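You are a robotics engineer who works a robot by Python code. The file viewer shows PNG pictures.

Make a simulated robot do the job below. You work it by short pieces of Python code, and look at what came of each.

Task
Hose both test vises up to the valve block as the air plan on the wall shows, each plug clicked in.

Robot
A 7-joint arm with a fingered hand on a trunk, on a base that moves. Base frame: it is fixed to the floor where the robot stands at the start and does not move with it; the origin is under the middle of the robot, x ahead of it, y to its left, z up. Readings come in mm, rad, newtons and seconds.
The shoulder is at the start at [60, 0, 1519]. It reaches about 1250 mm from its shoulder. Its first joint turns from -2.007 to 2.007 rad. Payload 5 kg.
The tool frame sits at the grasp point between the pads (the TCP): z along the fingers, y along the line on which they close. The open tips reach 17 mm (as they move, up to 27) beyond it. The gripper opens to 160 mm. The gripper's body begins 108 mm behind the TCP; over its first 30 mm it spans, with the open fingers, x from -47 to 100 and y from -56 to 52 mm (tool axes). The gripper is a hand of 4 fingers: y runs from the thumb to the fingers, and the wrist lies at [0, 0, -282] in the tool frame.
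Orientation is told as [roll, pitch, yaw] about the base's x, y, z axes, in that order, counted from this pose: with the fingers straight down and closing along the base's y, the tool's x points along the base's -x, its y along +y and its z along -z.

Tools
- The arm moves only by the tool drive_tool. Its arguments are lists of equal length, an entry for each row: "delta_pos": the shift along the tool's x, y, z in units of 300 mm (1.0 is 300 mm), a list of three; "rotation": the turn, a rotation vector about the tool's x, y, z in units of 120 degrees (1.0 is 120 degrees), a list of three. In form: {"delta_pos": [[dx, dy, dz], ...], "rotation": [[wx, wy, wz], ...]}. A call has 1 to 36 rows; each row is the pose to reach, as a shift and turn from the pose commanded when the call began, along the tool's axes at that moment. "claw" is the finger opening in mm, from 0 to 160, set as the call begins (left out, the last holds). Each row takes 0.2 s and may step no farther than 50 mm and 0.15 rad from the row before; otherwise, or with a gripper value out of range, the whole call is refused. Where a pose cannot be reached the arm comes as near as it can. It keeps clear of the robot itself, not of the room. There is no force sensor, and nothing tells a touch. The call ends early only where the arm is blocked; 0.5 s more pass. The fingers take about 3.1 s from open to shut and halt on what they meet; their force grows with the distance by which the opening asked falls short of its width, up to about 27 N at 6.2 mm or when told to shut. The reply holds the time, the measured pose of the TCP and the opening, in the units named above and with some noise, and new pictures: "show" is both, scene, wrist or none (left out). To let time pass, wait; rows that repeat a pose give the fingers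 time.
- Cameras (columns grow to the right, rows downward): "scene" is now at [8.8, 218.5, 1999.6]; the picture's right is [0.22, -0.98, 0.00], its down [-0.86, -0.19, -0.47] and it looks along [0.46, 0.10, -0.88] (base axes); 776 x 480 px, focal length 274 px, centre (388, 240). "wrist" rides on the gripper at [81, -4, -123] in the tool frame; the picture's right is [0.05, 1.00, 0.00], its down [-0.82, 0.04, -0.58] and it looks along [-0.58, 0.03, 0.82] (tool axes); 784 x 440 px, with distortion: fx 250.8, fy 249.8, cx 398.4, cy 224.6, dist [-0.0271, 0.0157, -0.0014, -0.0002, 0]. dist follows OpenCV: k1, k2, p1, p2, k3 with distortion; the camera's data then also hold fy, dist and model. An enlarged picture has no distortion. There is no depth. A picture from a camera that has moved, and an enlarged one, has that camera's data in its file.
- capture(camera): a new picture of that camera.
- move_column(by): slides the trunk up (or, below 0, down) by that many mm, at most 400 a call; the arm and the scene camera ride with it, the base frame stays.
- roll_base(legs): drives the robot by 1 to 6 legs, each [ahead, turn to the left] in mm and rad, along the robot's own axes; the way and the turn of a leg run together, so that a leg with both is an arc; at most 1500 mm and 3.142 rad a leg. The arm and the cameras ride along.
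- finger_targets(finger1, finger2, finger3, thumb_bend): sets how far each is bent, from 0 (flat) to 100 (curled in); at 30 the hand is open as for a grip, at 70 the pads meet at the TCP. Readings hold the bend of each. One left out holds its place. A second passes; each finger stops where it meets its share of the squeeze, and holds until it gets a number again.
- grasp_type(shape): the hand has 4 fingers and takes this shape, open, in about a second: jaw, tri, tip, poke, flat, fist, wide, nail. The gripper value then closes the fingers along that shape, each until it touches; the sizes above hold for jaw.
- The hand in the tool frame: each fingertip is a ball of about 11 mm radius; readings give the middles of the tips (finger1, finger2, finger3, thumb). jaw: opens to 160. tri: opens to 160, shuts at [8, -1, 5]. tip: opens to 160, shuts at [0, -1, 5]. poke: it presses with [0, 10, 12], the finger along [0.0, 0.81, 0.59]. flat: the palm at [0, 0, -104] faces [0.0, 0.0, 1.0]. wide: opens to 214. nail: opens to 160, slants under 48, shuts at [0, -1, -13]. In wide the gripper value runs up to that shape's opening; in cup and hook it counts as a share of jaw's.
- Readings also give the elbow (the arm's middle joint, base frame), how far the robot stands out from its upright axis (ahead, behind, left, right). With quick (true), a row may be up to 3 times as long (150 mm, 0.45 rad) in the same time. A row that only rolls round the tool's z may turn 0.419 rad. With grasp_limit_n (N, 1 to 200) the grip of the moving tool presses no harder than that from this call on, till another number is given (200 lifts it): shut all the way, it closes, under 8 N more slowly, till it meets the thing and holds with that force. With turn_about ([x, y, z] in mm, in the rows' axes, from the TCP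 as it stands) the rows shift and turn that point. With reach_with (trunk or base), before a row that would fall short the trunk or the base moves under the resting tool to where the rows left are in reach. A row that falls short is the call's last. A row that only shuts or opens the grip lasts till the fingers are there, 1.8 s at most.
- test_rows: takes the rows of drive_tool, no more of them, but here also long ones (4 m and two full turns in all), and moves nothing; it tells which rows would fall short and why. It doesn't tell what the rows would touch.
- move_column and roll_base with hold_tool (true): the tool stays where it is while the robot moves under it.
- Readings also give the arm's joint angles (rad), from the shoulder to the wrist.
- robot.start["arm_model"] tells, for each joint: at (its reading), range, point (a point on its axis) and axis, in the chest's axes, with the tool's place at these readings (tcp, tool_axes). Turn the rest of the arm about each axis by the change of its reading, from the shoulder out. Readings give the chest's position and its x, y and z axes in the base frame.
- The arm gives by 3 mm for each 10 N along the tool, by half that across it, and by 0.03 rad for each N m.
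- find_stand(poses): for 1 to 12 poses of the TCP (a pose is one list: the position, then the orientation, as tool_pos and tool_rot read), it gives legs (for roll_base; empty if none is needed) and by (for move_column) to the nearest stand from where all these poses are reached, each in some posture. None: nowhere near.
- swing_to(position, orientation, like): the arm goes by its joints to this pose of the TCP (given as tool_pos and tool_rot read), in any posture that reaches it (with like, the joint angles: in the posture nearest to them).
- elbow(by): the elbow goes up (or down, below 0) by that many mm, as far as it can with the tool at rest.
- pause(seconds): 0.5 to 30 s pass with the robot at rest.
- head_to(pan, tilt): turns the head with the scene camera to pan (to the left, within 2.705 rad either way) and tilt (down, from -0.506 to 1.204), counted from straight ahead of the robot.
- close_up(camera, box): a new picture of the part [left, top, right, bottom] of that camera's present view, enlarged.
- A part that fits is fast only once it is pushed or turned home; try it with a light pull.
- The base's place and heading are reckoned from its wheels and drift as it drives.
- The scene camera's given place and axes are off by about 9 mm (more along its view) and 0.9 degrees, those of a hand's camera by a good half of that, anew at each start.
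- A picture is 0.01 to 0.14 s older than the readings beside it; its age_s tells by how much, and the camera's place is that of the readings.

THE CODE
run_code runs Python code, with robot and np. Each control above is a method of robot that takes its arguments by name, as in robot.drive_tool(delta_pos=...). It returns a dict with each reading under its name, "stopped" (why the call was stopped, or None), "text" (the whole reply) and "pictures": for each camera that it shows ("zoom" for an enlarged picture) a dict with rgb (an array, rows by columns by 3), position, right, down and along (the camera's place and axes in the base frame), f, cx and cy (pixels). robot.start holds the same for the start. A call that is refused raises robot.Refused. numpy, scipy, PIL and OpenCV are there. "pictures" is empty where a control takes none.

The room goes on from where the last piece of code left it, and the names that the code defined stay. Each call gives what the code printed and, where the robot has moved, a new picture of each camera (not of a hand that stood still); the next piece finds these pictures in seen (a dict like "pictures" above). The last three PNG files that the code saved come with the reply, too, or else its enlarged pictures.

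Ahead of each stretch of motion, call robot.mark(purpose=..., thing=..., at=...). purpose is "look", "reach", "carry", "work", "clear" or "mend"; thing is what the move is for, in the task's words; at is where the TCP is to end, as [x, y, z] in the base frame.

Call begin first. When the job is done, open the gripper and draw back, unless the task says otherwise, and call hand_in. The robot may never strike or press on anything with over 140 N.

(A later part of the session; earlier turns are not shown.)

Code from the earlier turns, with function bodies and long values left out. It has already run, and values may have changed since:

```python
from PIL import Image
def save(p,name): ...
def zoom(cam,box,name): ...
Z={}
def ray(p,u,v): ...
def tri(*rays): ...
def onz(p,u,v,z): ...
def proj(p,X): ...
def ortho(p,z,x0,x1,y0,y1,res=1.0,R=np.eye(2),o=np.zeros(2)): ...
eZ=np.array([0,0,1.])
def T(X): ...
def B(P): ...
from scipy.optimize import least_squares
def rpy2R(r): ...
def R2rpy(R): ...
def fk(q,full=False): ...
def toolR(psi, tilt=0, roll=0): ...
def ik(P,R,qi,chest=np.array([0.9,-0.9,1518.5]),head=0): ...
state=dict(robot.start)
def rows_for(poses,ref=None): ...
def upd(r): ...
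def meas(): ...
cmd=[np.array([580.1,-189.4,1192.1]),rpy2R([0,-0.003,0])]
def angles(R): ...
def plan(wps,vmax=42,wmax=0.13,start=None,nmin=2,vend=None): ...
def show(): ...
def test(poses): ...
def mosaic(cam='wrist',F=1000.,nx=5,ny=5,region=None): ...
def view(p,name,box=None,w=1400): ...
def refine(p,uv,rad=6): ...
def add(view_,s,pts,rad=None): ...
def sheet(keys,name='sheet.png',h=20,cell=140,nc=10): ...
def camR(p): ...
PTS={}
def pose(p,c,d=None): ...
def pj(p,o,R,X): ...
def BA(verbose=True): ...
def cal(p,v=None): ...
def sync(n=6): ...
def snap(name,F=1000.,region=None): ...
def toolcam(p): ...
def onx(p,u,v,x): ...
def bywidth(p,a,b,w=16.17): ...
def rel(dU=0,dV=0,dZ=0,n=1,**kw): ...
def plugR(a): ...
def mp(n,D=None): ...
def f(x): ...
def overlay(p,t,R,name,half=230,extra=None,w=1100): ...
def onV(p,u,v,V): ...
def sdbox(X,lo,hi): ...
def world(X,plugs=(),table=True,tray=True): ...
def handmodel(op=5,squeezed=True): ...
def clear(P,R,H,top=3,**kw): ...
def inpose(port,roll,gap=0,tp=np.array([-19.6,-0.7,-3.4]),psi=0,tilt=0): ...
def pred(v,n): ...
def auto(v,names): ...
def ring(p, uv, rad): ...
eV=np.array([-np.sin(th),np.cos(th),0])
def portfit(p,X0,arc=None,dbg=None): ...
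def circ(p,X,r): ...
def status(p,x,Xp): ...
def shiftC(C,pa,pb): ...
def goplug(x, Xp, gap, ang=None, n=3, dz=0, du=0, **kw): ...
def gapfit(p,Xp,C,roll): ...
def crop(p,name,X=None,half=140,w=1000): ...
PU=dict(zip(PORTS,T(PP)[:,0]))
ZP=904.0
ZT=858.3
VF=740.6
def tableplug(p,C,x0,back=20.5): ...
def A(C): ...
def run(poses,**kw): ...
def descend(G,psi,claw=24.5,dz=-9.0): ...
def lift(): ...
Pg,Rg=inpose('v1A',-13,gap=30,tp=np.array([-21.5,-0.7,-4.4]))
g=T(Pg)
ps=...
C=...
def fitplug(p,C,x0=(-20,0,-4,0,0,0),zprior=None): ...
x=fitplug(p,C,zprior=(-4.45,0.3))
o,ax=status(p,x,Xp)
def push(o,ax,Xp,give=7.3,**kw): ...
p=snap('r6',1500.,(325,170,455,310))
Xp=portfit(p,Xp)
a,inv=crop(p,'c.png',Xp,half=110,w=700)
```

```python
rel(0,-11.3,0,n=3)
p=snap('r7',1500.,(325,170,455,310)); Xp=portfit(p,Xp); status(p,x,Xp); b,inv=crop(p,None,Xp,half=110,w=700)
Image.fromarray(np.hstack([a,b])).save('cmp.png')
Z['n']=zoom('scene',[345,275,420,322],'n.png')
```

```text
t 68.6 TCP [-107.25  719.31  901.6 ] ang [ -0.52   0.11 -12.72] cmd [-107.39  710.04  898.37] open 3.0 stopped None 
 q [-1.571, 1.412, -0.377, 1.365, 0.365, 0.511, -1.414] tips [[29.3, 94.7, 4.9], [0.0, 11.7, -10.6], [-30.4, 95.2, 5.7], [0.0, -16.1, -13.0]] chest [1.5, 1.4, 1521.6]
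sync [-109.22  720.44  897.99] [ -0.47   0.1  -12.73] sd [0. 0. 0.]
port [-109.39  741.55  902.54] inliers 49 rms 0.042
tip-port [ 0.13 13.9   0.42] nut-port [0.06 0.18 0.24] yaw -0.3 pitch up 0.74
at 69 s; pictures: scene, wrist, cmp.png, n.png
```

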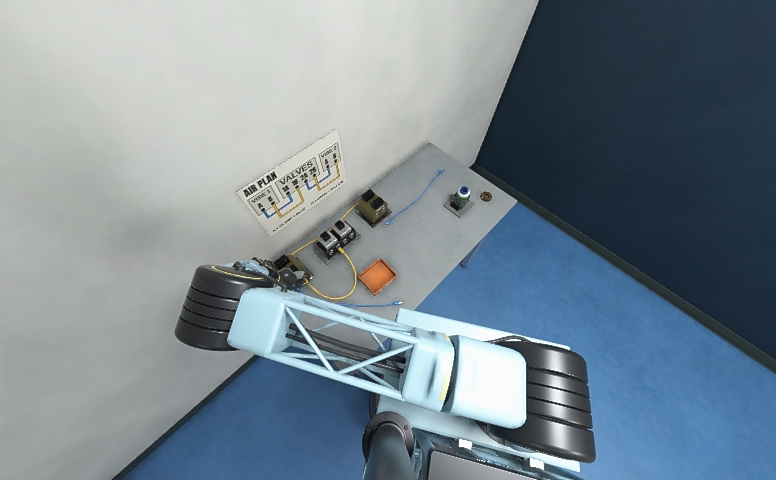

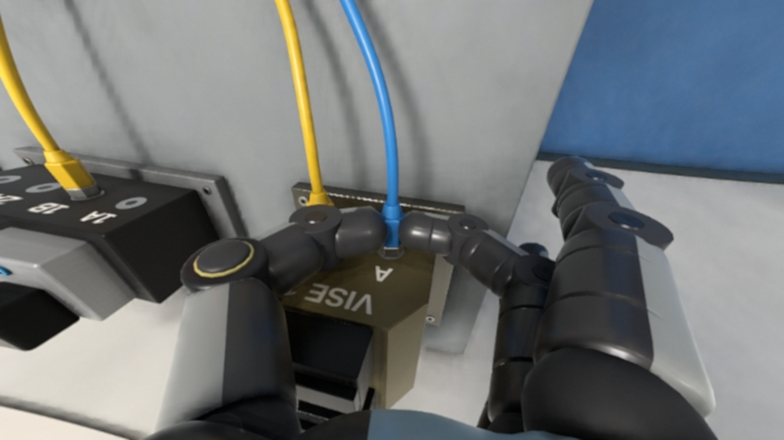

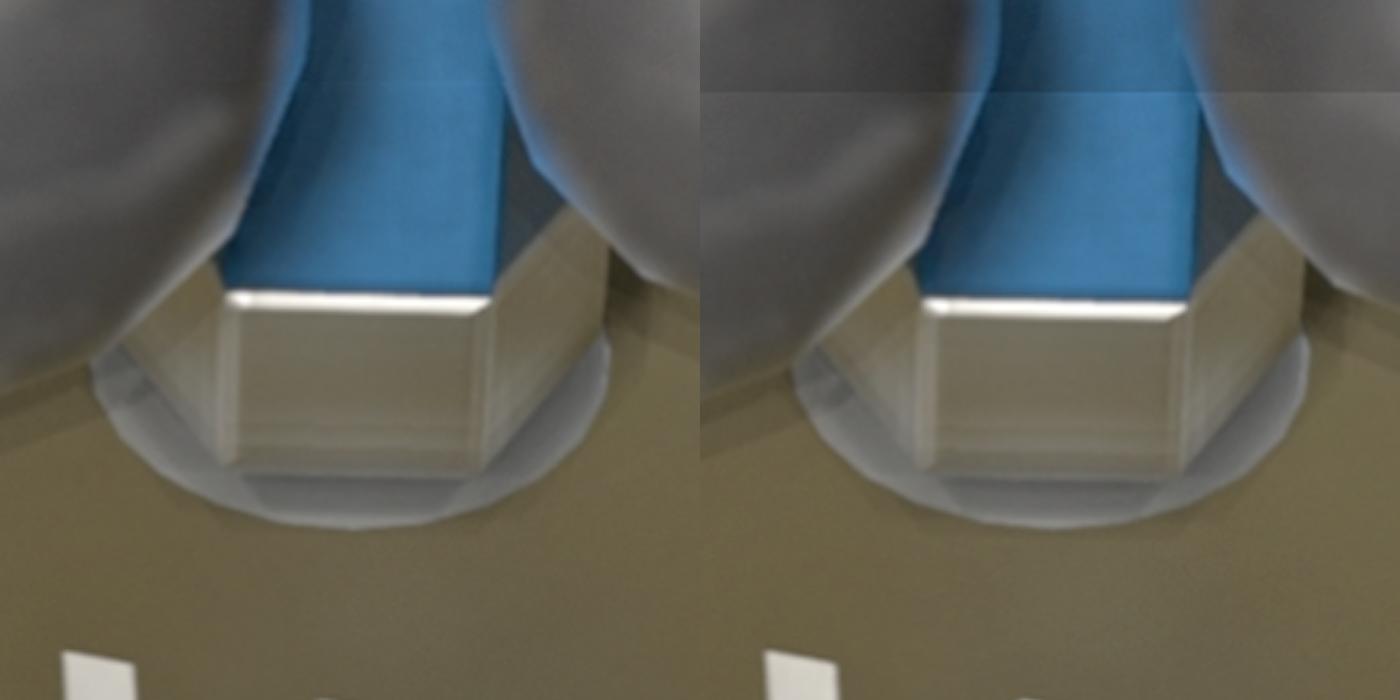

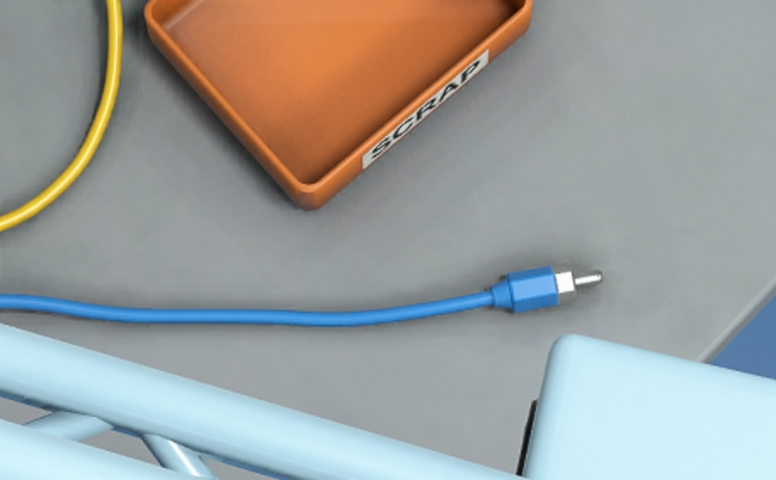

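```python
robot.mark(purpose='clear',thing='blue plug in vise 1 port A',at=[float(v) for v in B([-112,700,950])])
rel(claw=21); sync(1)
c=cal(zoom('scene',[345,275,420,322],'n.png'))
tip=T(onz(c,603,276,ZT+7)); cone=T(onz(c,493,297,ZT+7)); a=(tip-cone)/np.linalg.norm(tip-cone); G=tip-34*a; psi=np.degrees(np.arctan2(-a[0],a[1])); print(tip,cone,G,psi)
print('tray',[T(onz(c,u,v,ZT+30)) for u,v in [(310,203),(535,8),(143,10)]])
TRAY=np.array([[102,476],[230,468],[236.5,576.5],[108,584]],float)
def sdtray(X):
    e=TRAY[1]-TRAY[0]; L=np.linalg.norm(e); e/=L; n=np.array([-e[1],e[0]]); W=(TRAY[3]-TRAY[0])@n
    Y=np.c_[(X[:,:2]-TRAY[0])@e,(X[:,:2]-TRAY[0])@n,X[:,2]]; H=ZT+30.5
    return np.minimum.reduce([sdbox(Y,[0,0,850],[L,5,H]),sdbox(Y,[0,W-5,850],[L,W,H]),sdbox(Y,[0,0,850],[5,W,H]),sdbox(Y,[L-5,0,850],[L,W,H]),sdbox(Y,[0,0,850],[L,W,ZT+3])])
_world=world
def world(X,**kw):
    d=_world(X-[0.4,-0.7,1.5],**dict(kw,tray=False,table=False,plugs=())); d['tray']=sdtray(X); d['table']=sdbox(X,[-186,320,830],[971,920,ZT])
    for n in kw.get('plugs',()):
        rr=np.hypot(X[:,0]-PU[n],X[:,2]-ZP)
        d['plug'+n]=np.minimum(np.hypot(rr,np.maximum(0,718-X[:,1]))-8,np.hypot(rr,np.maximum(0,670-X[:,1]))-4)
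    return d
def Hbend(op,b):
    H=handmodel(op,False); a=np.radians(b-4)*0.72
    for n in('f1','f3'):
        v=H[n][:,1:3]-[35,-115]; H[n][:,1:3]=v@np.array([[np.cos(a),np.sin(a)],[-np.sin(a),np.cos(a)]])+[35,-115]
    return H
print(Hbend(5,26)['f3'][-1])
for dp in (-25,-20,-15,-10,0,10,15,20,25):
    print(dp,[r for r in clear(B([G[0],G[1],ZT-1]),toolR(psi+dp),handmodel(24,False),top=12) if r[2]!='table'][:3])
```

```text
t 70.3 TCP [-108.71  715.8   899.8 ] ang [ -0.47  -0.06 -12.66] cmd [-109.22  720.44  897.99] open 21.4 stopped None 
 q [-1.573, 1.412, -0.375, 1.372, 0.365, 0.51, -1.414] tips [[30.4, 118.6, -8.8], [0.1, 21.1, -11.9], [-30.4, 125.9, -14.6], [0.0, -24.7, -14.5]] chest [0.1, 0.5, 1521.0]
sync [-107.95  715.83  897.77] [ -0.44  -0.06 -12.75] sd [0. 0. 0.]
[170.1  372.23 865.3 ] [131.96 397.96 865.3 ] [141.92 391.25 865.3 ] -124.00837461650758
tray [array([101.92, 473.45, 888.3 ]), array([227.19, 467.54, 888.3 ]), array([109.7 , 583.14, 888.3 ])]
[-30.    92.56   6.01  11.  ]
-25 [(-13.7, 'f1', 'tray'), (37.4, 'f2', 'tray'), (38.5, 'f3', 'tray')]
-20 [(-8.9, 'f1', 'tray'), (28.6, 'f3', 'tray'), (33.4, 'f2', 'tray')]
-15 [(-1.7, 'f1', 'tray'), (18.5, 'f3', 'tray'), (29.8, 'f2', 'tray')]
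-10 [(-0.7, 'f1', 'tray'), (8.3, 'f3', 'tray'), (26.6, 'f2', 'tray')]
0 [(-11.9, 'f3', 'tray'), (-0.7, 'f1', 'tray'), (21.1, 'f2', 'tray')]
10 [(-7.0, 'f3', 'tray'), (-0.7, 'f1', 'tray'), (17.2, 'f2', 'tray')]
15 [(-2.9, 'f3', 'tray'), (-0.7, 'f1', 'tray'), (15.8, 'f2', 'tray')]
20 [(-0.7, 'f1', 'tray'), (-0.7, 'f3', 'tray'), (14.8, 'f2', 'tray')]
25 [(-0.7, 'f1', 'tray'), (-0.7, 'f3', 'tray'), (14.2, 'f2', 'tray')]
at 70 s; pictures: scene, wrist, n.png
```

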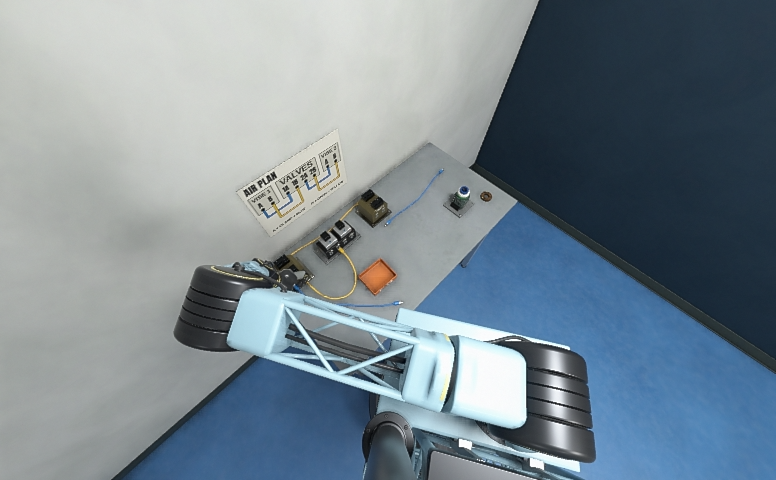

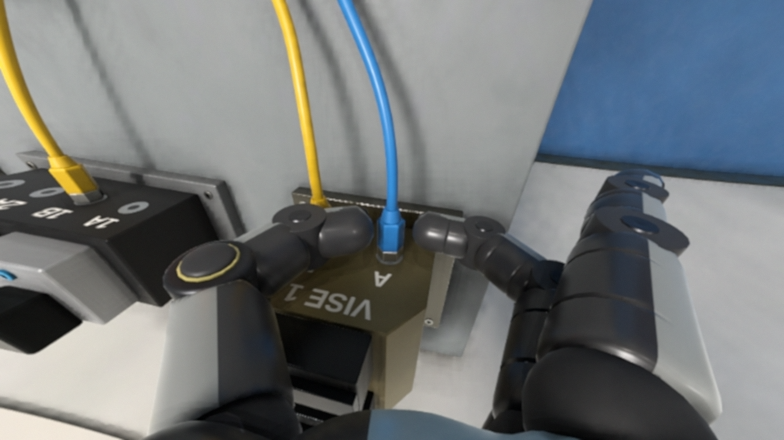

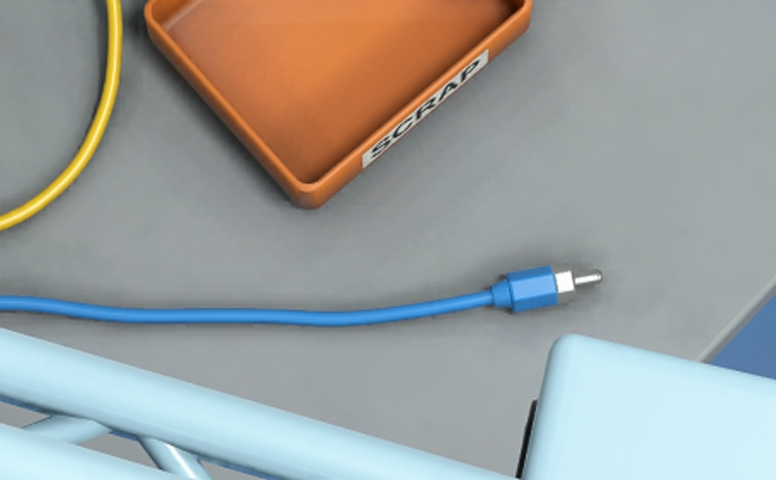

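```python
g=T(cmd[0])
ps=plan([([g[0]-5,g[1]-6,g[2]+24],(0,0,-11)),([-60,640,965],(-25,0,-3)),([100,440,950],(-110,0,0)),([142,391,905],(-132,0,0))],vmax=44,wmax=0.145)
test(ps); print(min(clear(P,R,handmodel(21,False),plugs=['v1A','v1B','p1B'])[0] for P,R in ps))
robot.mark(purpose='reach',thing='free plug of the blue hose',at=[float(v) for v in B([142,391,857])])
run(ps)
p=snap('t1',1500.,(325,130,455,280)); print(view(p,'q.png',w=p['rgb'].shape[1]))
```

```text
19 every row is in reach
fingertips at the last pose, as now bent (base frame): [[435.0, 317.0, 917.0], [349.0, 262.0, 920.0], [457.0, 261.0, 923.0], [306.0, 249.0, 922.0]]
(12.6, 'thumb', 'plugv1A')
t 74.7 TCP [141.65 390.95 907.4 ] ang [-131.9     0.17    0.29] cmd [142. 391. 905.] open 21.2 stopped None 
 q [-0.3, 1.342, 0.394, 2.241, 0.773, -0.567, -0.576] tips [[29.5, 124.5, -14.5], [0.1, 21.1, -11.9], [-30.0, 123.6, -13.9], [0.0, -24.7, -14.5]] chest [-0.3, 0.1, 1520.8]
sync [141.29 391.17 906.68] [-131.95    0.11    0.29] sd [0. 0. 0.]
1.0
at 75 s; pictures: scene, wrist, q.png
```

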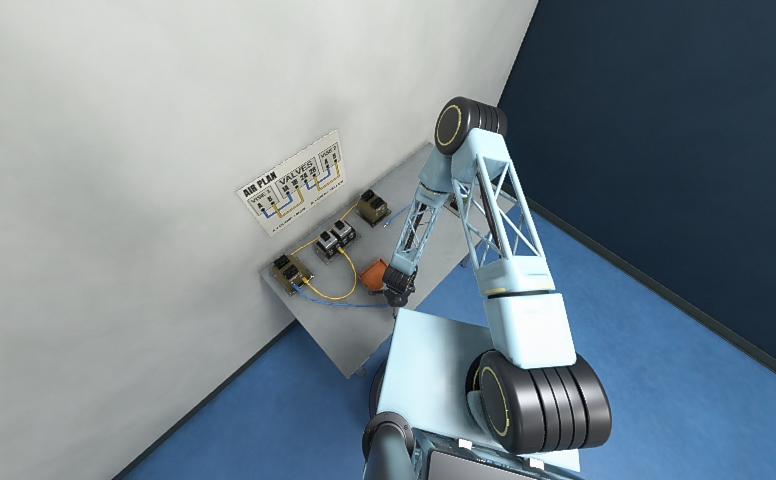

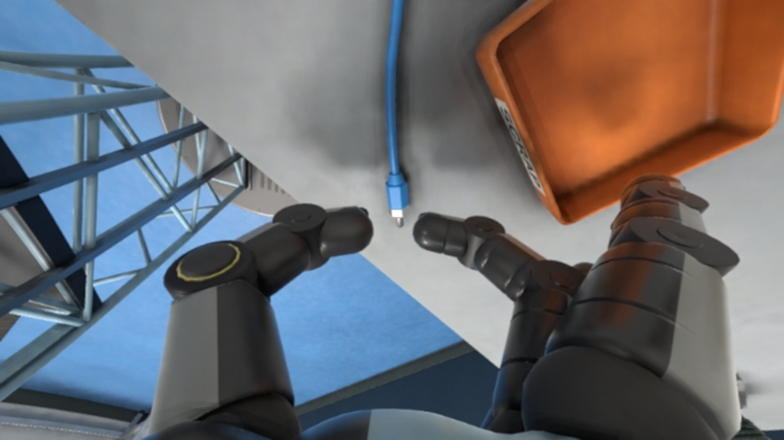

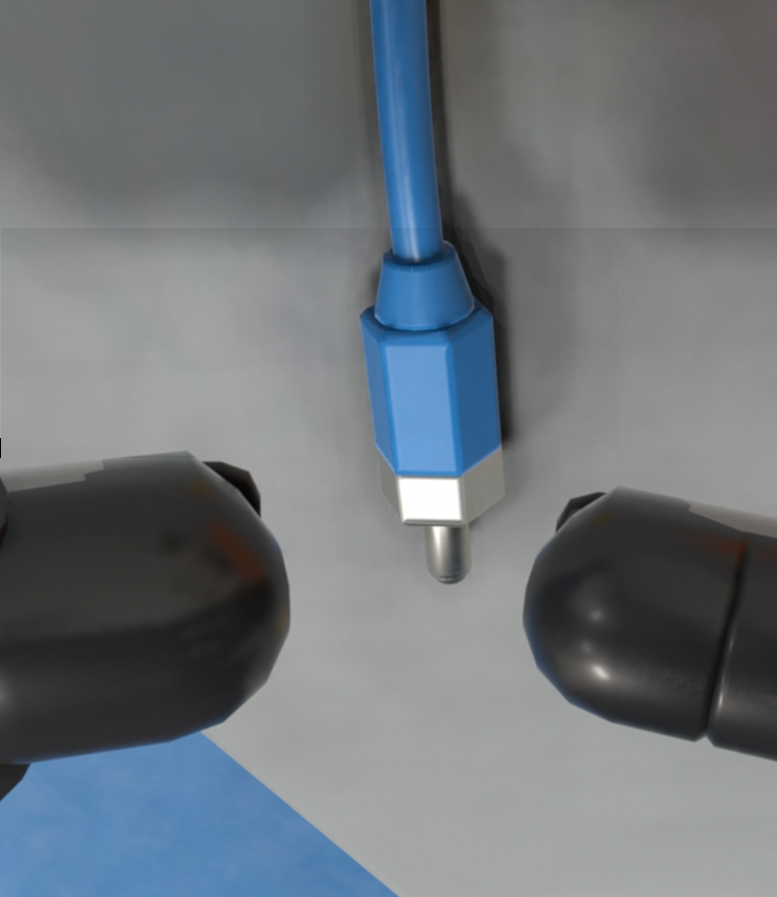

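```python
C=A(dict(rL=(360,316),rR=(493,317),rTL=(383,347),rTR=(450,345),nL=(376,444),nTL=(396,476),nTR=(461,477),nR=(501,447),fTL=(402,524),fTR=(465,525),fR=(504,494),tip=(449,561)))
x=fitplug(p,C,x0=(-20,0,38,0,0,0)); G,psi,x=tableplug(p,C,x)
c=cal(p['base']); 
for uv in [(476,55),(515,136),(560,222),(567,225),(620,201),(770,128),(525,2)]: print(T(onz(c,*uv,ZT+29)))
def nofloor(X):
    e=TRAY[1]-TRAY[0]; L=np.linalg.norm(e); e/=L; n=np.array([-e[1],e[0]]); W=(TRAY[3]-TRAY[0])@n
    Y=np.c_[(X[:,:2]-TRAY[0])@e,(X[:,:2]-TRAY[0])@n,X[:,2]]; H=ZT+30.5
    return np.minimum.reduce([sdbox(Y,[0,0,850],[L,5,H]),sdbox(Y,[0,W-5,850],[L,W,H]),sdbox(Y,[0,0,850],[5,W,H]),sdbox(Y,[L-5,0,850],[L,W,H])])
for dp in (-12,-10,-8,-6,-4):
    H=handmodel(24,False); R=toolR(psi+dp,0,1.2); out=[]
    for n in('f1','f3'):
        out.append(min((nofloor(T(B([G[0],G[1],ZT-1+dz])+H[n][:,:3]@R.T))-H[n][:,3]).min() for dz in (0,10,20,30)))
    print(dp,np.round(out,1))
```

```text
plug [-20.8    4.6   39.69  -7.5   -1.16  -9.28] sd [0.28 0.04 0.43 0.12 0.28 0.32] rms 0.71
grasp [143.52 392.06 866.49] psi -124.4 roll -9.3 pitch -0.6
[103.9  472.95 887.3 ]
[151.41 471.45 887.3 ]
[227.47 471.42 887.3 ]
[233.3  474.46 887.3 ]
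[235.81 508.47 887.3 ]
[235.6  579.57 887.3 ]
[100.38 498.72 887.3 ]
-12 [ 1.7 13.6]
-10 [3.1 9.6]
-8 [4.2 5.6]
-6 [5.3 1.6]
-4 [ 6.3 -2.4]
at 75 s; pictures: none, as the robot has not moved
```

```python
z=G[2]-9.0; ang=(psi-8,0,1.0)
run(plan([([G[0],G[1],z+28],ang),([G[0],G[1],z],ang)],vmax=12),claw=24.5)
P,R=cmd[0].copy(),cmd[1].copy()
robot.mark(purpose='carry',thing='blue hose plug to valve port 1A',at=[float(v) for v in B([93,721,900])])
run([(P+[0,0,z],R) for z in (-0.3,-0.1,0.2,3,10,19,30,42,50)],claw=0,grasp_limit_n=20)
p=snap('t2',1500.,(325,170,455,310)); print(view(p,'q.png',w=p['rgb'].shape[1]))
```

```text
t 76.3 TCP [144.52 393.34 859.7 ] ang [-132.42    0.17    0.63] cmd [143.52 392.06 857.49] open 23.9 stopped None 
 q [-0.3, 1.442, 0.374, 2.159, 0.721, -0.585, -0.559] tips [[29.5, 124.5, -14.5], [-0.5, 22.6, -12.5], [-30.0, 123.6, -13.9], [0.0, -24.7, -14.5]] chest [-0.1, -0.4, 1520.8]
t 79.1 TCP [145.38 391.4  908.4 ] ang [-132.36    0.11    0.8 ] cmd [143.52 392.06 907.49] open 8.1 stopped None 
 q [-0.291, 1.34, 0.4, 2.246, 0.77, -0.579, -0.571] tips [[30.0, 95.7, 5.2], [0.6, 12.4, -12.3], [-30.0, 95.1, 5.2], [-0.3, -17.7, -13.8]] chest [0.1, 0.1, 1519.7]
sync [144.76 392.32 907.23] [-132.45    0.18    0.81] sd [0. 0. 0.]
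1.0
at 79 s; pictures: scene, wrist, q.png
```

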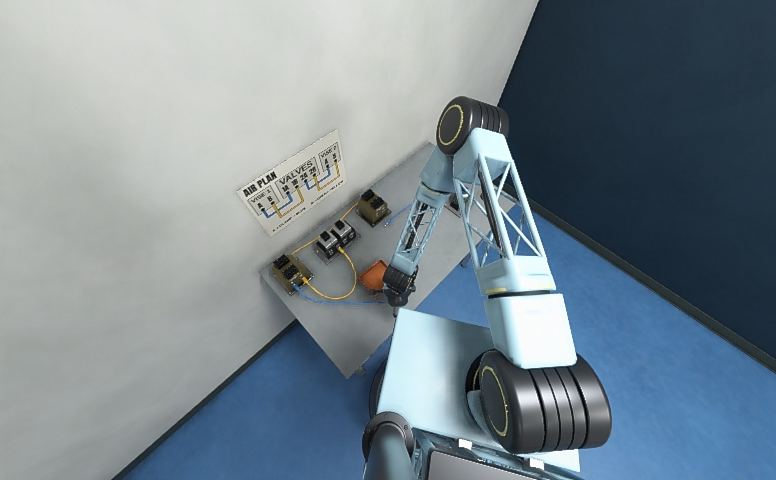

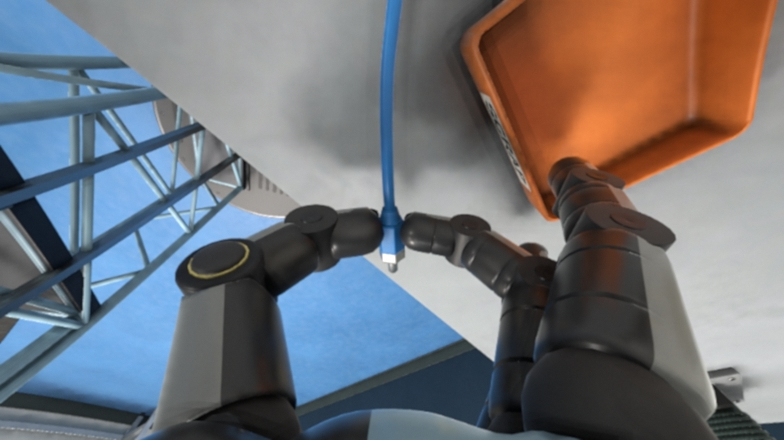

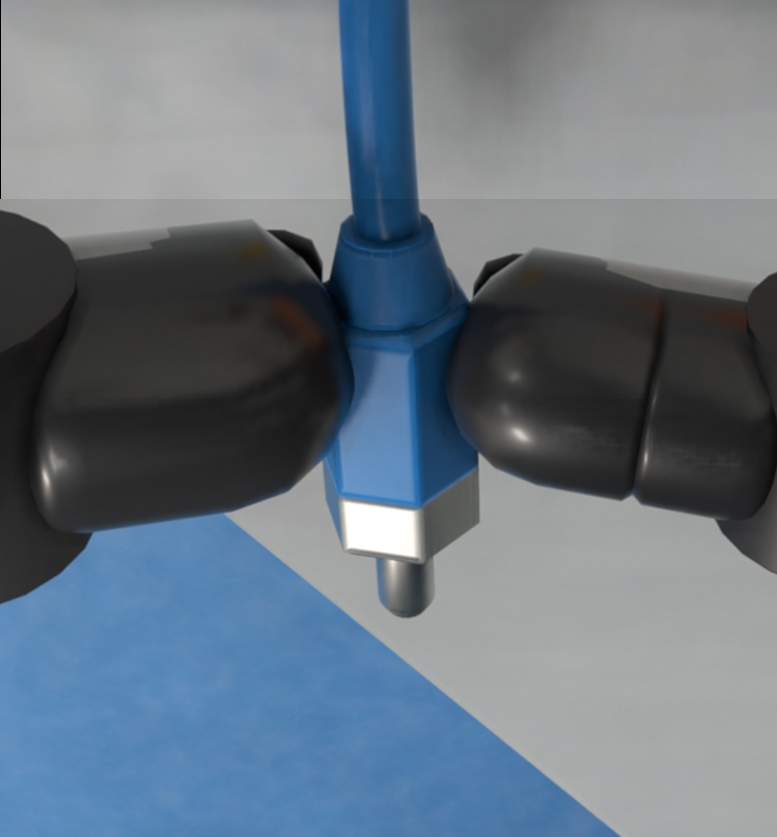

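```python
C=A(dict(nTL=(340,496),nTR=(421,506),nR=(478,466),fTL=(343,550),fTR=(423,563),fR=(479,521),rTR=(415,350),tip=(406,589)))
x=fitplug(p,C,x0=(-20,0,-8,0,0,-20))
c=cal(p['base']); print('tray',[T(onz(c,*uv,ZT+29)) for uv in [(461,50),(549,218),(751,127)]])
def H2(op,b1,b3):
    H=Hbend(op,b3); H['f1']=Hbend(op,b1)['f1']; H['thumb'][:,3]=np.minimum(H['thumb'][:,3],np.r_[[19]*14,np.linspace(17,13.2,14),[13.2]*14]); return H
def handfor(x,roll):
    # hand orientation that points the plug along +V with the hand rolled about the plug axis
    return toolR(0,0,roll)@plugR([x[3],x[4],0]).T
for roll in (-10,-12,-14):
  for b3 in (8,12,15):
    R=handfor(x,roll); P=B([PU['p1A'],VF-1,ZP])-R@x[:3]
    print(roll,b3,angles(R),clear(P,R,H2(8,2,b3),plugs=['p1B','v1B'],top=4))
```

```text
plug [-20.91   0.34  -9.52  -4.43   1.5  -13.36] sd [0.42 0.04 0.44 0.13 0.27 0.33] rms 0.6
tray [array([102.09, 470.15, 887.3 ]), array([224.91, 467.37, 887.3 ]), array([236.28, 575.05, 887.3 ])]
-10 8 [ -4.62  -0.7  -10.09] [(0.0, 'thumb', 'plugp1B'), (1.8, 'f3', 'v1plate'), (4.7, 'f3', 'v1body'), (8.4, 'f2', 'vb')]
-10 12 [ -4.62  -0.7  -10.09] [(0.0, 'thumb', 'plugp1B'), (1.0, 'f3', 'v1plate'), (8.4, 'f2', 'vb'), (10.0, 'thumb', 'vb')]
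-10 15 [ -4.62  -0.7  -10.09] [(0.0, 'thumb', 'plugp1B'), (3.0, 'f3', 'v1plate'), (8.4, 'f2', 'vb'), (9.3, 'f3', 'table')]
-12 8 [ -4.64  -0.54 -12.08] [(-2.1, 'f3', 'v1plate'), (1.1, 'thumb', 'plugp1B'), (5.5, 'f3', 'v1body'), (8.4, 'f2', 'vb')]
-12 12 [ -4.64  -0.54 -12.08] [(-1.0, 'f3', 'v1plate'), (1.1, 'thumb', 'plugp1B'), (7.6, 'f3', 'table'), (8.4, 'f2', 'vb')]
-12 15 [ -4.64  -0.54 -12.08] [(1.1, 'thumb', 'plugp1B'), (2.3, 'f3', 'v1plate'), (5.6, 'f3', 'table'), (8.4, 'f2', 'vb')]
-14 8 [ -4.66  -0.38 -14.07] [(-5.5, 'f3', 'v1plate'), (2.2, 'thumb', 'plugp1B'), (6.4, 'f3', 'table'), (6.4, 'f3', 'v1body')]
-14 12 [ -4.66  -0.38 -14.07] [(-1.7, 'f3', 'v1plate'), (2.2, 'thumb', 'plugp1B'), (3.8, 'f3', 'table'), (8.4, 'f2', 'vb')]
-14 15 [ -4.66  -0.38 -14.07] [(2.0, 'f3', 'table'), (2.2, 'thumb', 'plugp1B'), (2.8, 'f3', 'v1plate'), (8.4, 'f2', 'vb')]
at 79 s; pictures: none, as the robot has not moved
```

```python
TRAY+=[-2,-3.5]
upd(robot.finger_targets(finger1=0,finger3=16)); print(state['fingertips'],state['bend'])
R=handfor(x,-13); an=angles(R); g=T(B([PU['p1A'],VF-30,ZP+1])-R@x[:3]); print(g,an)
ps=plan([([165,450,955],(-100,0,0)),([150,570,968],(-42,0,-4)),([100,665,945],(an[0]-3,an[1],-11)),(g+[0,-4,14],an),(g,an)],vmax=36,wmax=0.125)
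test(ps); print([clear(P,R,H2(8,2,16),plugs=['v1B','v1A','p1B'],top=1)[0] for P,R in ps[-6:]])
run(ps)
p=snap('t3',1500.,(325,170,455,310)); print(view(p,'q.png',w=p['rgb'].shape[1]))
```

```text
[[29.9, 121.0, -12.2], [0.6, 12.4, -12.3], [-30.6, 108.8, -1.9], [-0.3, -17.7, -13.8]] [5.0, 73.0, 17.0, 58.0]
[ 94.24 689.49 895.97] [ -4.65  -0.46 -13.08]
21 every row is in reach
fingertips at the last pose, as now bent (base frame): [[331.0, 582.0, 883.0], [433.0, 543.0, 907.0], [378.0, 621.0, 876.0], [457.0, 526.0, 916.0]]
[(52.8, 'f3', 'vb'), (55.6, 'f3', 'vb'), (47.2, 'f1', 'plugv1B'), (21.6, 'f1', 'plugv1B'), (9.5, 'f3', 'v1plate'), (4.0, 'f3', 'v1plate')]
t 84.8 TCP [ 93.68 690.36 897.7 ] ang [ -4.76  -0.17 -13.12] cmd [ 94.24 689.49 895.97] open 130.0 stopped None 
 q [-1.26, 1.354, -0.29, 1.538, 0.192, 0.325, -1.496] tips [[30.5, 123.5, -15.0], [0.6, 12.4, -12.3], [-30.6, 108.8, -1.9], [-0.3, -17.7, -13.8]] chest [-1.2, -0.6, 1523.8]
sync [ 93.33 690.73 896.93] [ -4.66  -0.   -13.17] sd [0. 0. 0.]
1.0
at 85 s; pictures: scene, wrist, q.png
```

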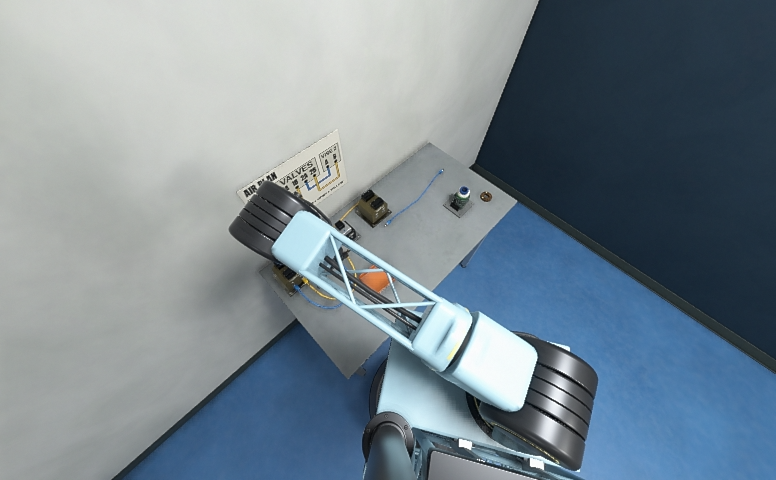

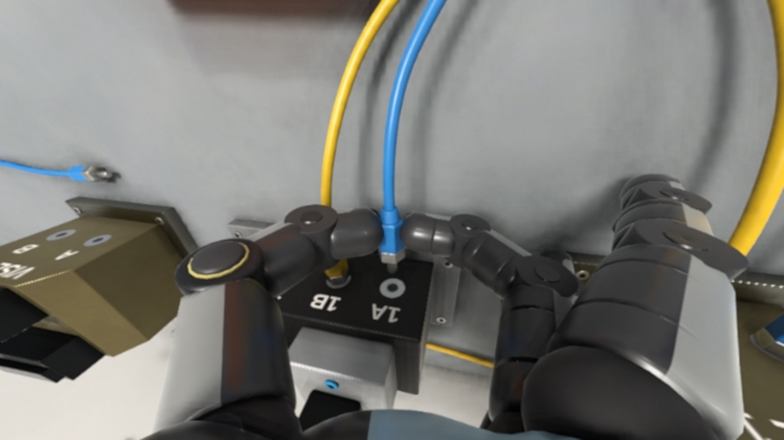

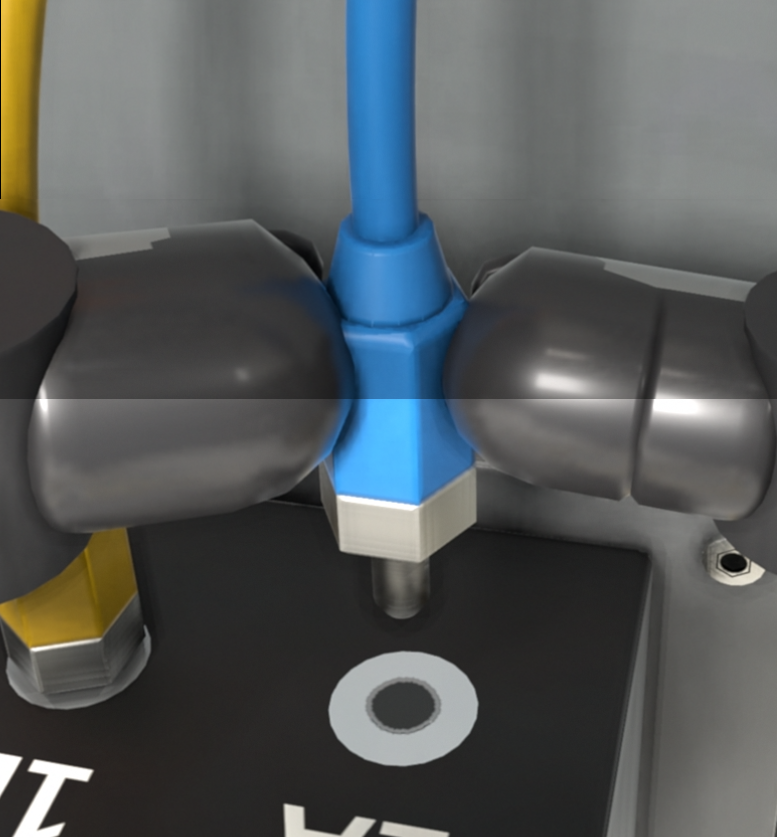

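```python
Xp=portfit(p,PTS['p1A'])
C=A(dict(nTL=(337,495),nTR=(419,505),nR=(475,465),fTL=(340,550),fTR=(419,563),fR=(476,521),rTR=(414,350),tip=(401,590)))
x=fitplug(p,C,x0=x); status(p,x,Xp)
R=handfor(x,-13); print(angles(R))
goplug(x,Xp,15.7,angles(R))
p=snap('t4',1500.,(325,170,455,310)); Xp=portfit(p,Xp); o,ax=status(p,x,Xp); overlay(p,x[:3],plugR(x[3:]),'ov.png',half=260,extra=[circ(p,Xp,8.5),circ(p,Xp,3.7)]);
```

```text
port [ 93.99 742.37 904.78] inliers 90 rms 0.032
plug [-20.91  -0.05  -9.54  -3.9    1.7  -12.79] sd [0.42 0.04 0.44 0.13 0.27 0.33] rms 0.65
tip-port [ -0.96 -16.91   1.63] nut-port [ -1.08 -30.62   1.45] yaw -0.48 pitch up 0.77
[ -4.18  -0.78 -13.09]
move [ 1.23 14.81 -1.17] [(-0.7, 'f3', 'v1plate'), (-0.1, 'f3', 'v1body')]
t 85.9 TCP [ 94.91 704.59 897.2 ] ang [ -4.25  -1.03 -13.06] cmd [ 94.56 705.53 895.76] open 130.0 stopped None 
 q [-1.248, 1.37, -0.29, 1.48, 0.18, 0.377, -1.501] tips [[30.5, 123.5, -15.0], [0.6, 12.4, -12.3], [-30.6, 108.8, -1.9], [-0.3, -17.7, -13.8]] chest [-1.1, -0.8, 1523.8]
sync [ 95.82 703.9  895.35] [ -4.24  -0.9  -13.11] sd [0. 0. 0.]
port [ 95.3  739.67 903.98] inliers 80 rms 0.029
tip-port [-0.02 -0.9   0.31] nut-port [ -0.04 -14.62   0.34] yaw -0.06 pitch up -0.12
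at 86 s; pictures: scene, wrist, ov.png
```

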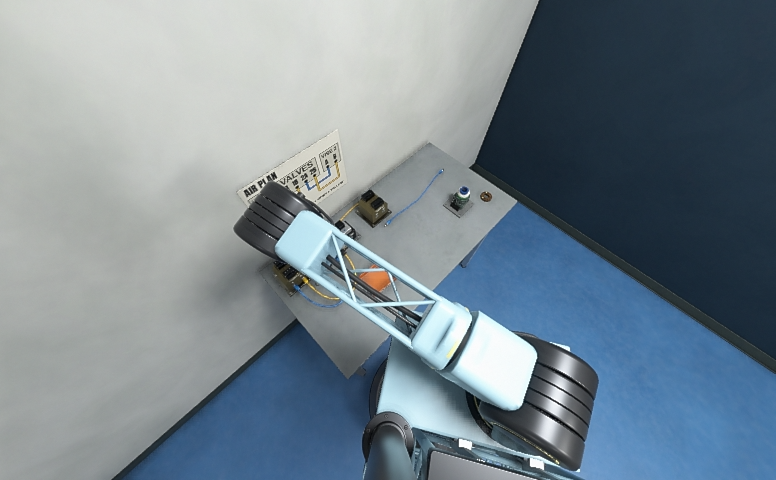

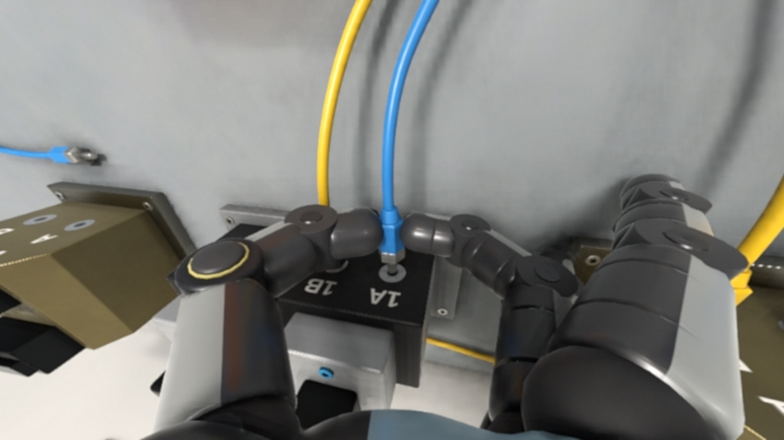

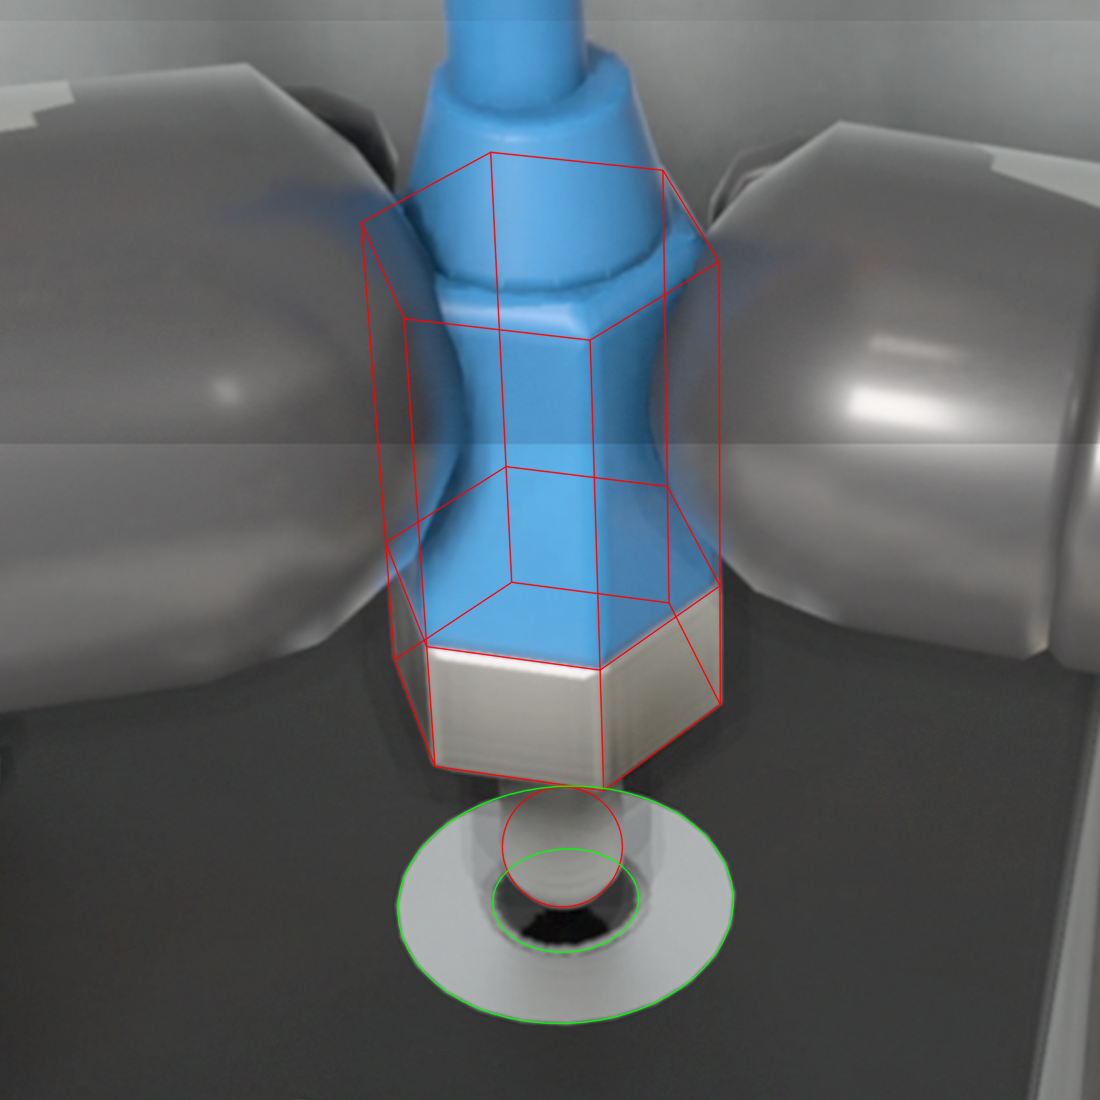

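```python
robot.mark(purpose='work',thing='push blue plug into valve port 1A',at=[float(v) for v in cmd[0]+eV*15])
g0=T(o-Xp)[1]; L=push(o,ax,Xp,give=7.5)
p=snap('t5',1500.,(325,170,455,310)); Xp=portfit(p,Xp); o,ax=status(p,x,Xp); a,inv=crop(p,'c.png',Xp,half=110,w=700); give=L-(T(o-Xp)[1]-g0); print(give)
```

```text
push 22.01669481677274 [-0.02 -2.62  0.31]
t 87.7 TCP [ 94.15 721.81 896.2 ] ang [ -4.13  -1.09 -13.06] cmd [ 95.84 725.91 895.03] open 129.7 stopped None 
 q [-1.243, 1.386, -0.291, 1.424, 0.173, 0.419, -1.494] tips [[30.5, 123.5, -15.0], [0.2, 12.2, -13.1], [-30.6, 108.8, -1.9], [-0.3, -17.7, -13.8]] chest [-0.1, 0.8, 1522.2]
sync [ 93.71 720.83 895.31] [ -4.07  -0.99 -13.1 ] sd [0. 0. 0.]
port [ 94.27 741.04 904.01] inliers 61 rms 0.034
tip-port [-1.2  14.68  0.2 ] nut-port [-1.17  0.96  0.25] yaw 0.11 pitch up -0.21
6.43935286964374
at 88 s; pictures: scene, wrist, c.png
```

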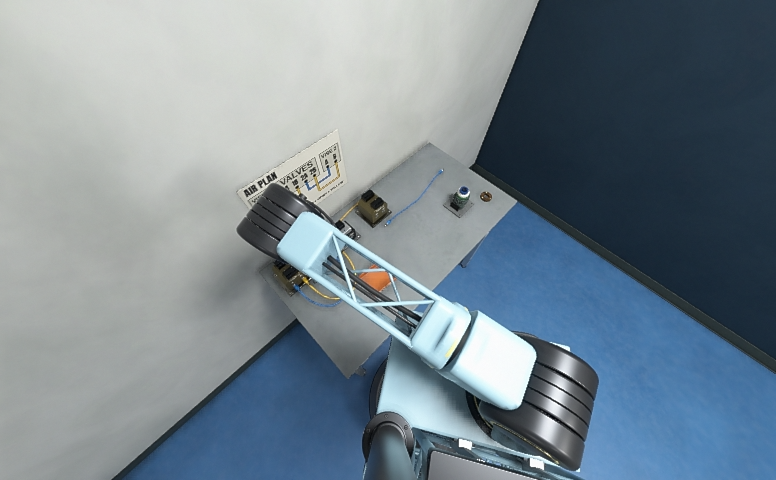

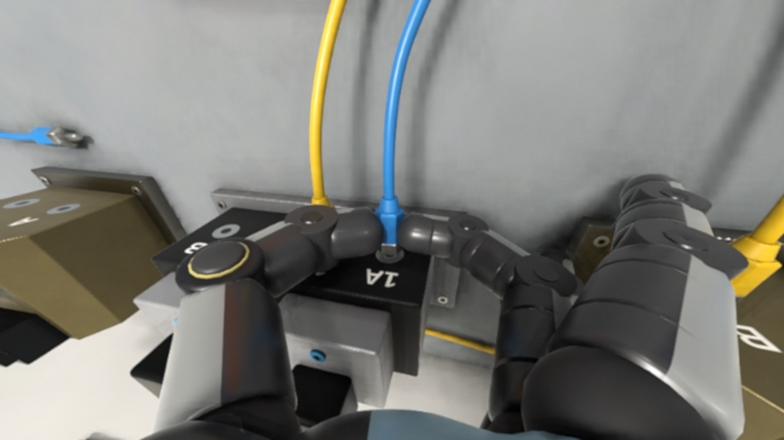

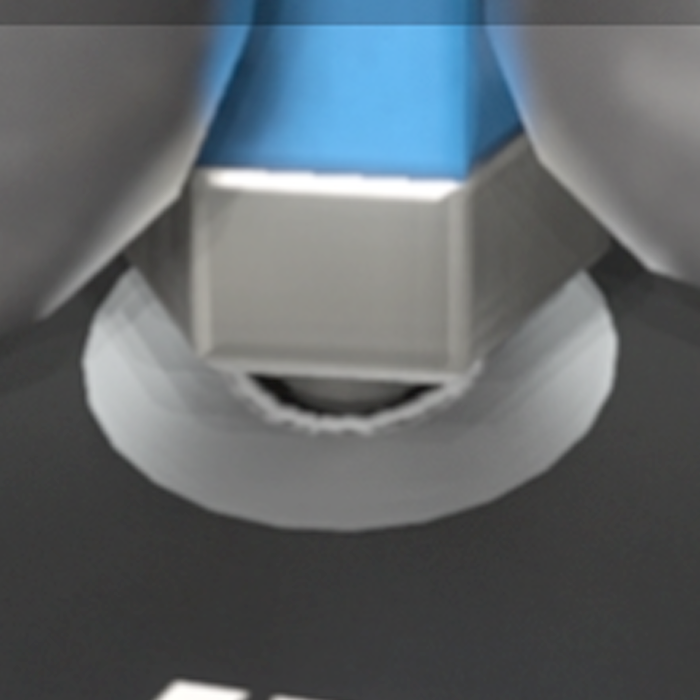

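```python
print(view(p,'q.png',w=p['rgb'].shape[1]))
raw,inv2=crop(p,'c.png',None,half=260,w=1100)
```

```text
1.0
at 88 s; pictures: q.png, c.png
```

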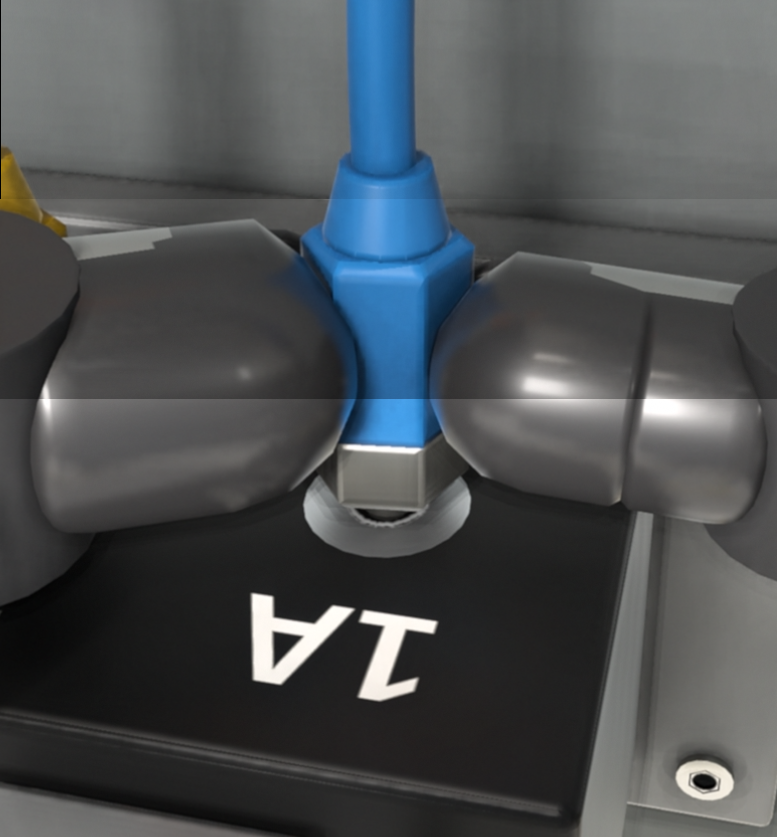

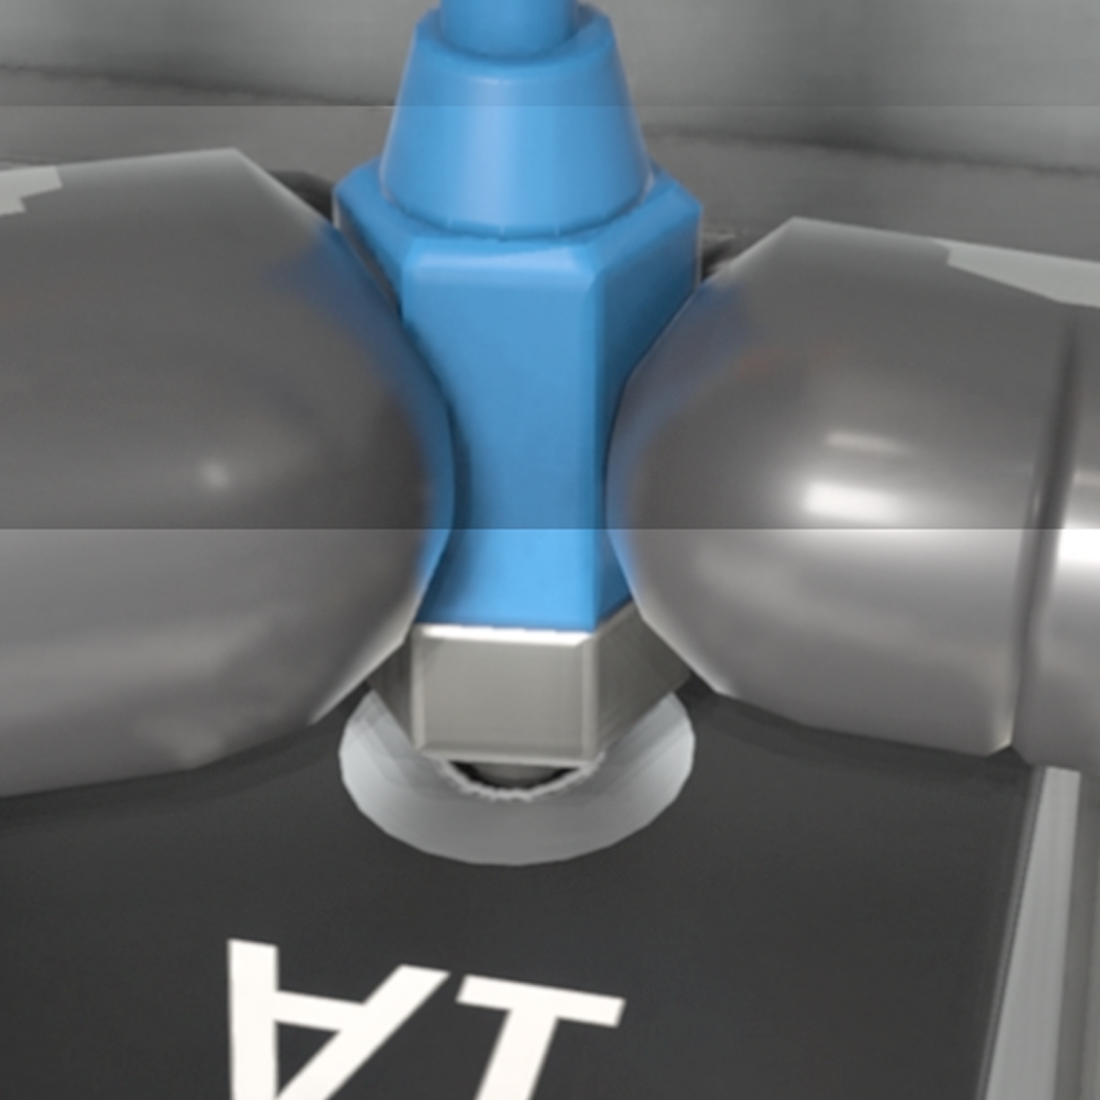

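```python
C={k:inv2(v) for k,v in dict(rL=(333,200),rR=(702,218),rTL=(403,277),rTR=(597,287),nTL=(413,622),nTR=(596,630),fTL=(415,759),fTR=(596,766),fR=(686,682)).items()}
x5=fitplug(p,C,x0=x); status(p,x5,Xp); gapfit(p,Xp,C,-10)
overlay(p,x5[:3],plugR(x5[3:]),'ov.png',half=260,w=800);
```

```text
plug [-17.13  -1.22  -7.09  -2.28   5.04  -3.9 ] sd [0.44 0.09 0.47 0.22 0.55 0.6 ] rms 1.31
tip-port [ 0.42 10.73 -0.99] nut-port [ 0.25 -2.97 -1.81] yaw -0.72 pitch up 3.4
gap,roll,yaw,pitch [  4.46 -10.39  -1.45   2.51] rms 1.84
at 88 s; pictures: ov.png
```

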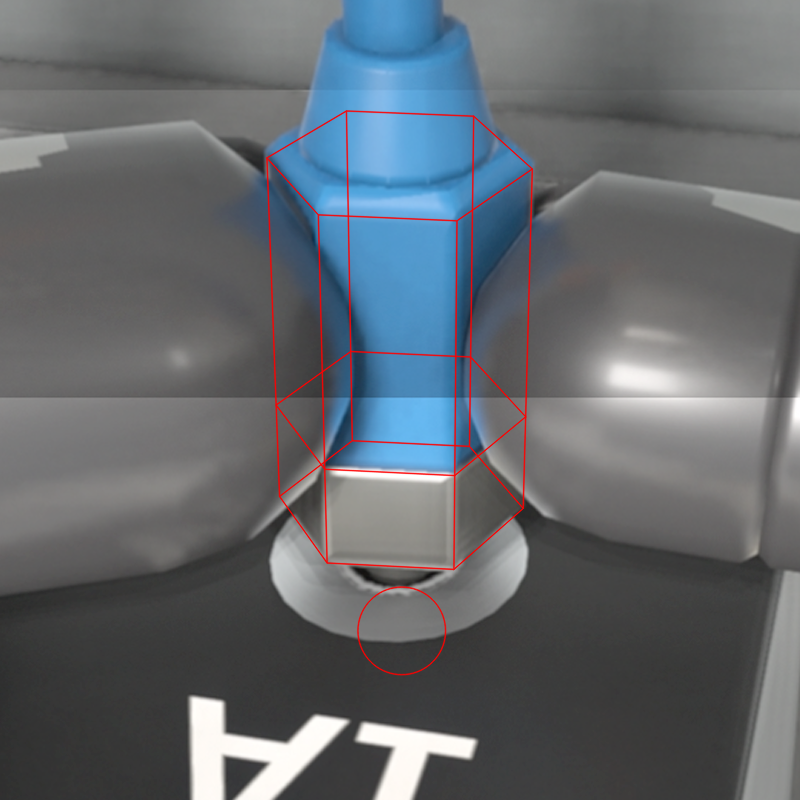

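```python
robot.mark(purpose='mend',thing='straighten and press blue plug in valve port 1A',at=[float(v) for v in cmd[0]+eV*3+eZ*3])
P,R=cmd[0].copy(),cmd[1].copy()
run([(P+B(d),R) for d in ([-0.3,-1,1.5],[-0.5,-1,3],[-0.5,1,3.2],[-0.5,3,3.2])])
p=snap('t6',1500.,(325,170,455,310)); Xp=portfit(p,Xp); o,ax=status(p,x5,Xp); overlay(p,x5[:3],plugR(x5[3:]),'ov.png',half=260,w=800); b,inv=crop(p,None,Xp,half=110,w=700); Image.fromarray(np.hstack([a,b])).save('cmp.png')
```

```text
t 88.9 TCP [ 92.55 724.94 898.3 ] ang [ -4.13  -1.09 -13.06] cmd [ 93.21 723.83 898.51] open 129.6 stopped None 
 q [-1.243, 1.386, -0.293, 1.417, 0.169, 0.428, -1.492] tips [[30.5, 123.5, -15.0], [0.2, 12.2, -13.1], [-30.6, 108.8, -1.9], [0.5, -16.5, -13.9]] chest [0.2, 1.1, 1522.2]
sync [ 92.97 726.13 898.32] [ -4.17  -1.05 -13.09] sd [0. 0. 0.]
port [ 94.44 743.56 902.9 ] inliers 41 rms 0.057
tip-port [-0.43 13.5   3.09] nut-port [-0.63 -0.19  2.29] yaw -0.81 pitch up 3.34
at 89 s; pictures: scene, wrist, ov.png, cmp.png
```

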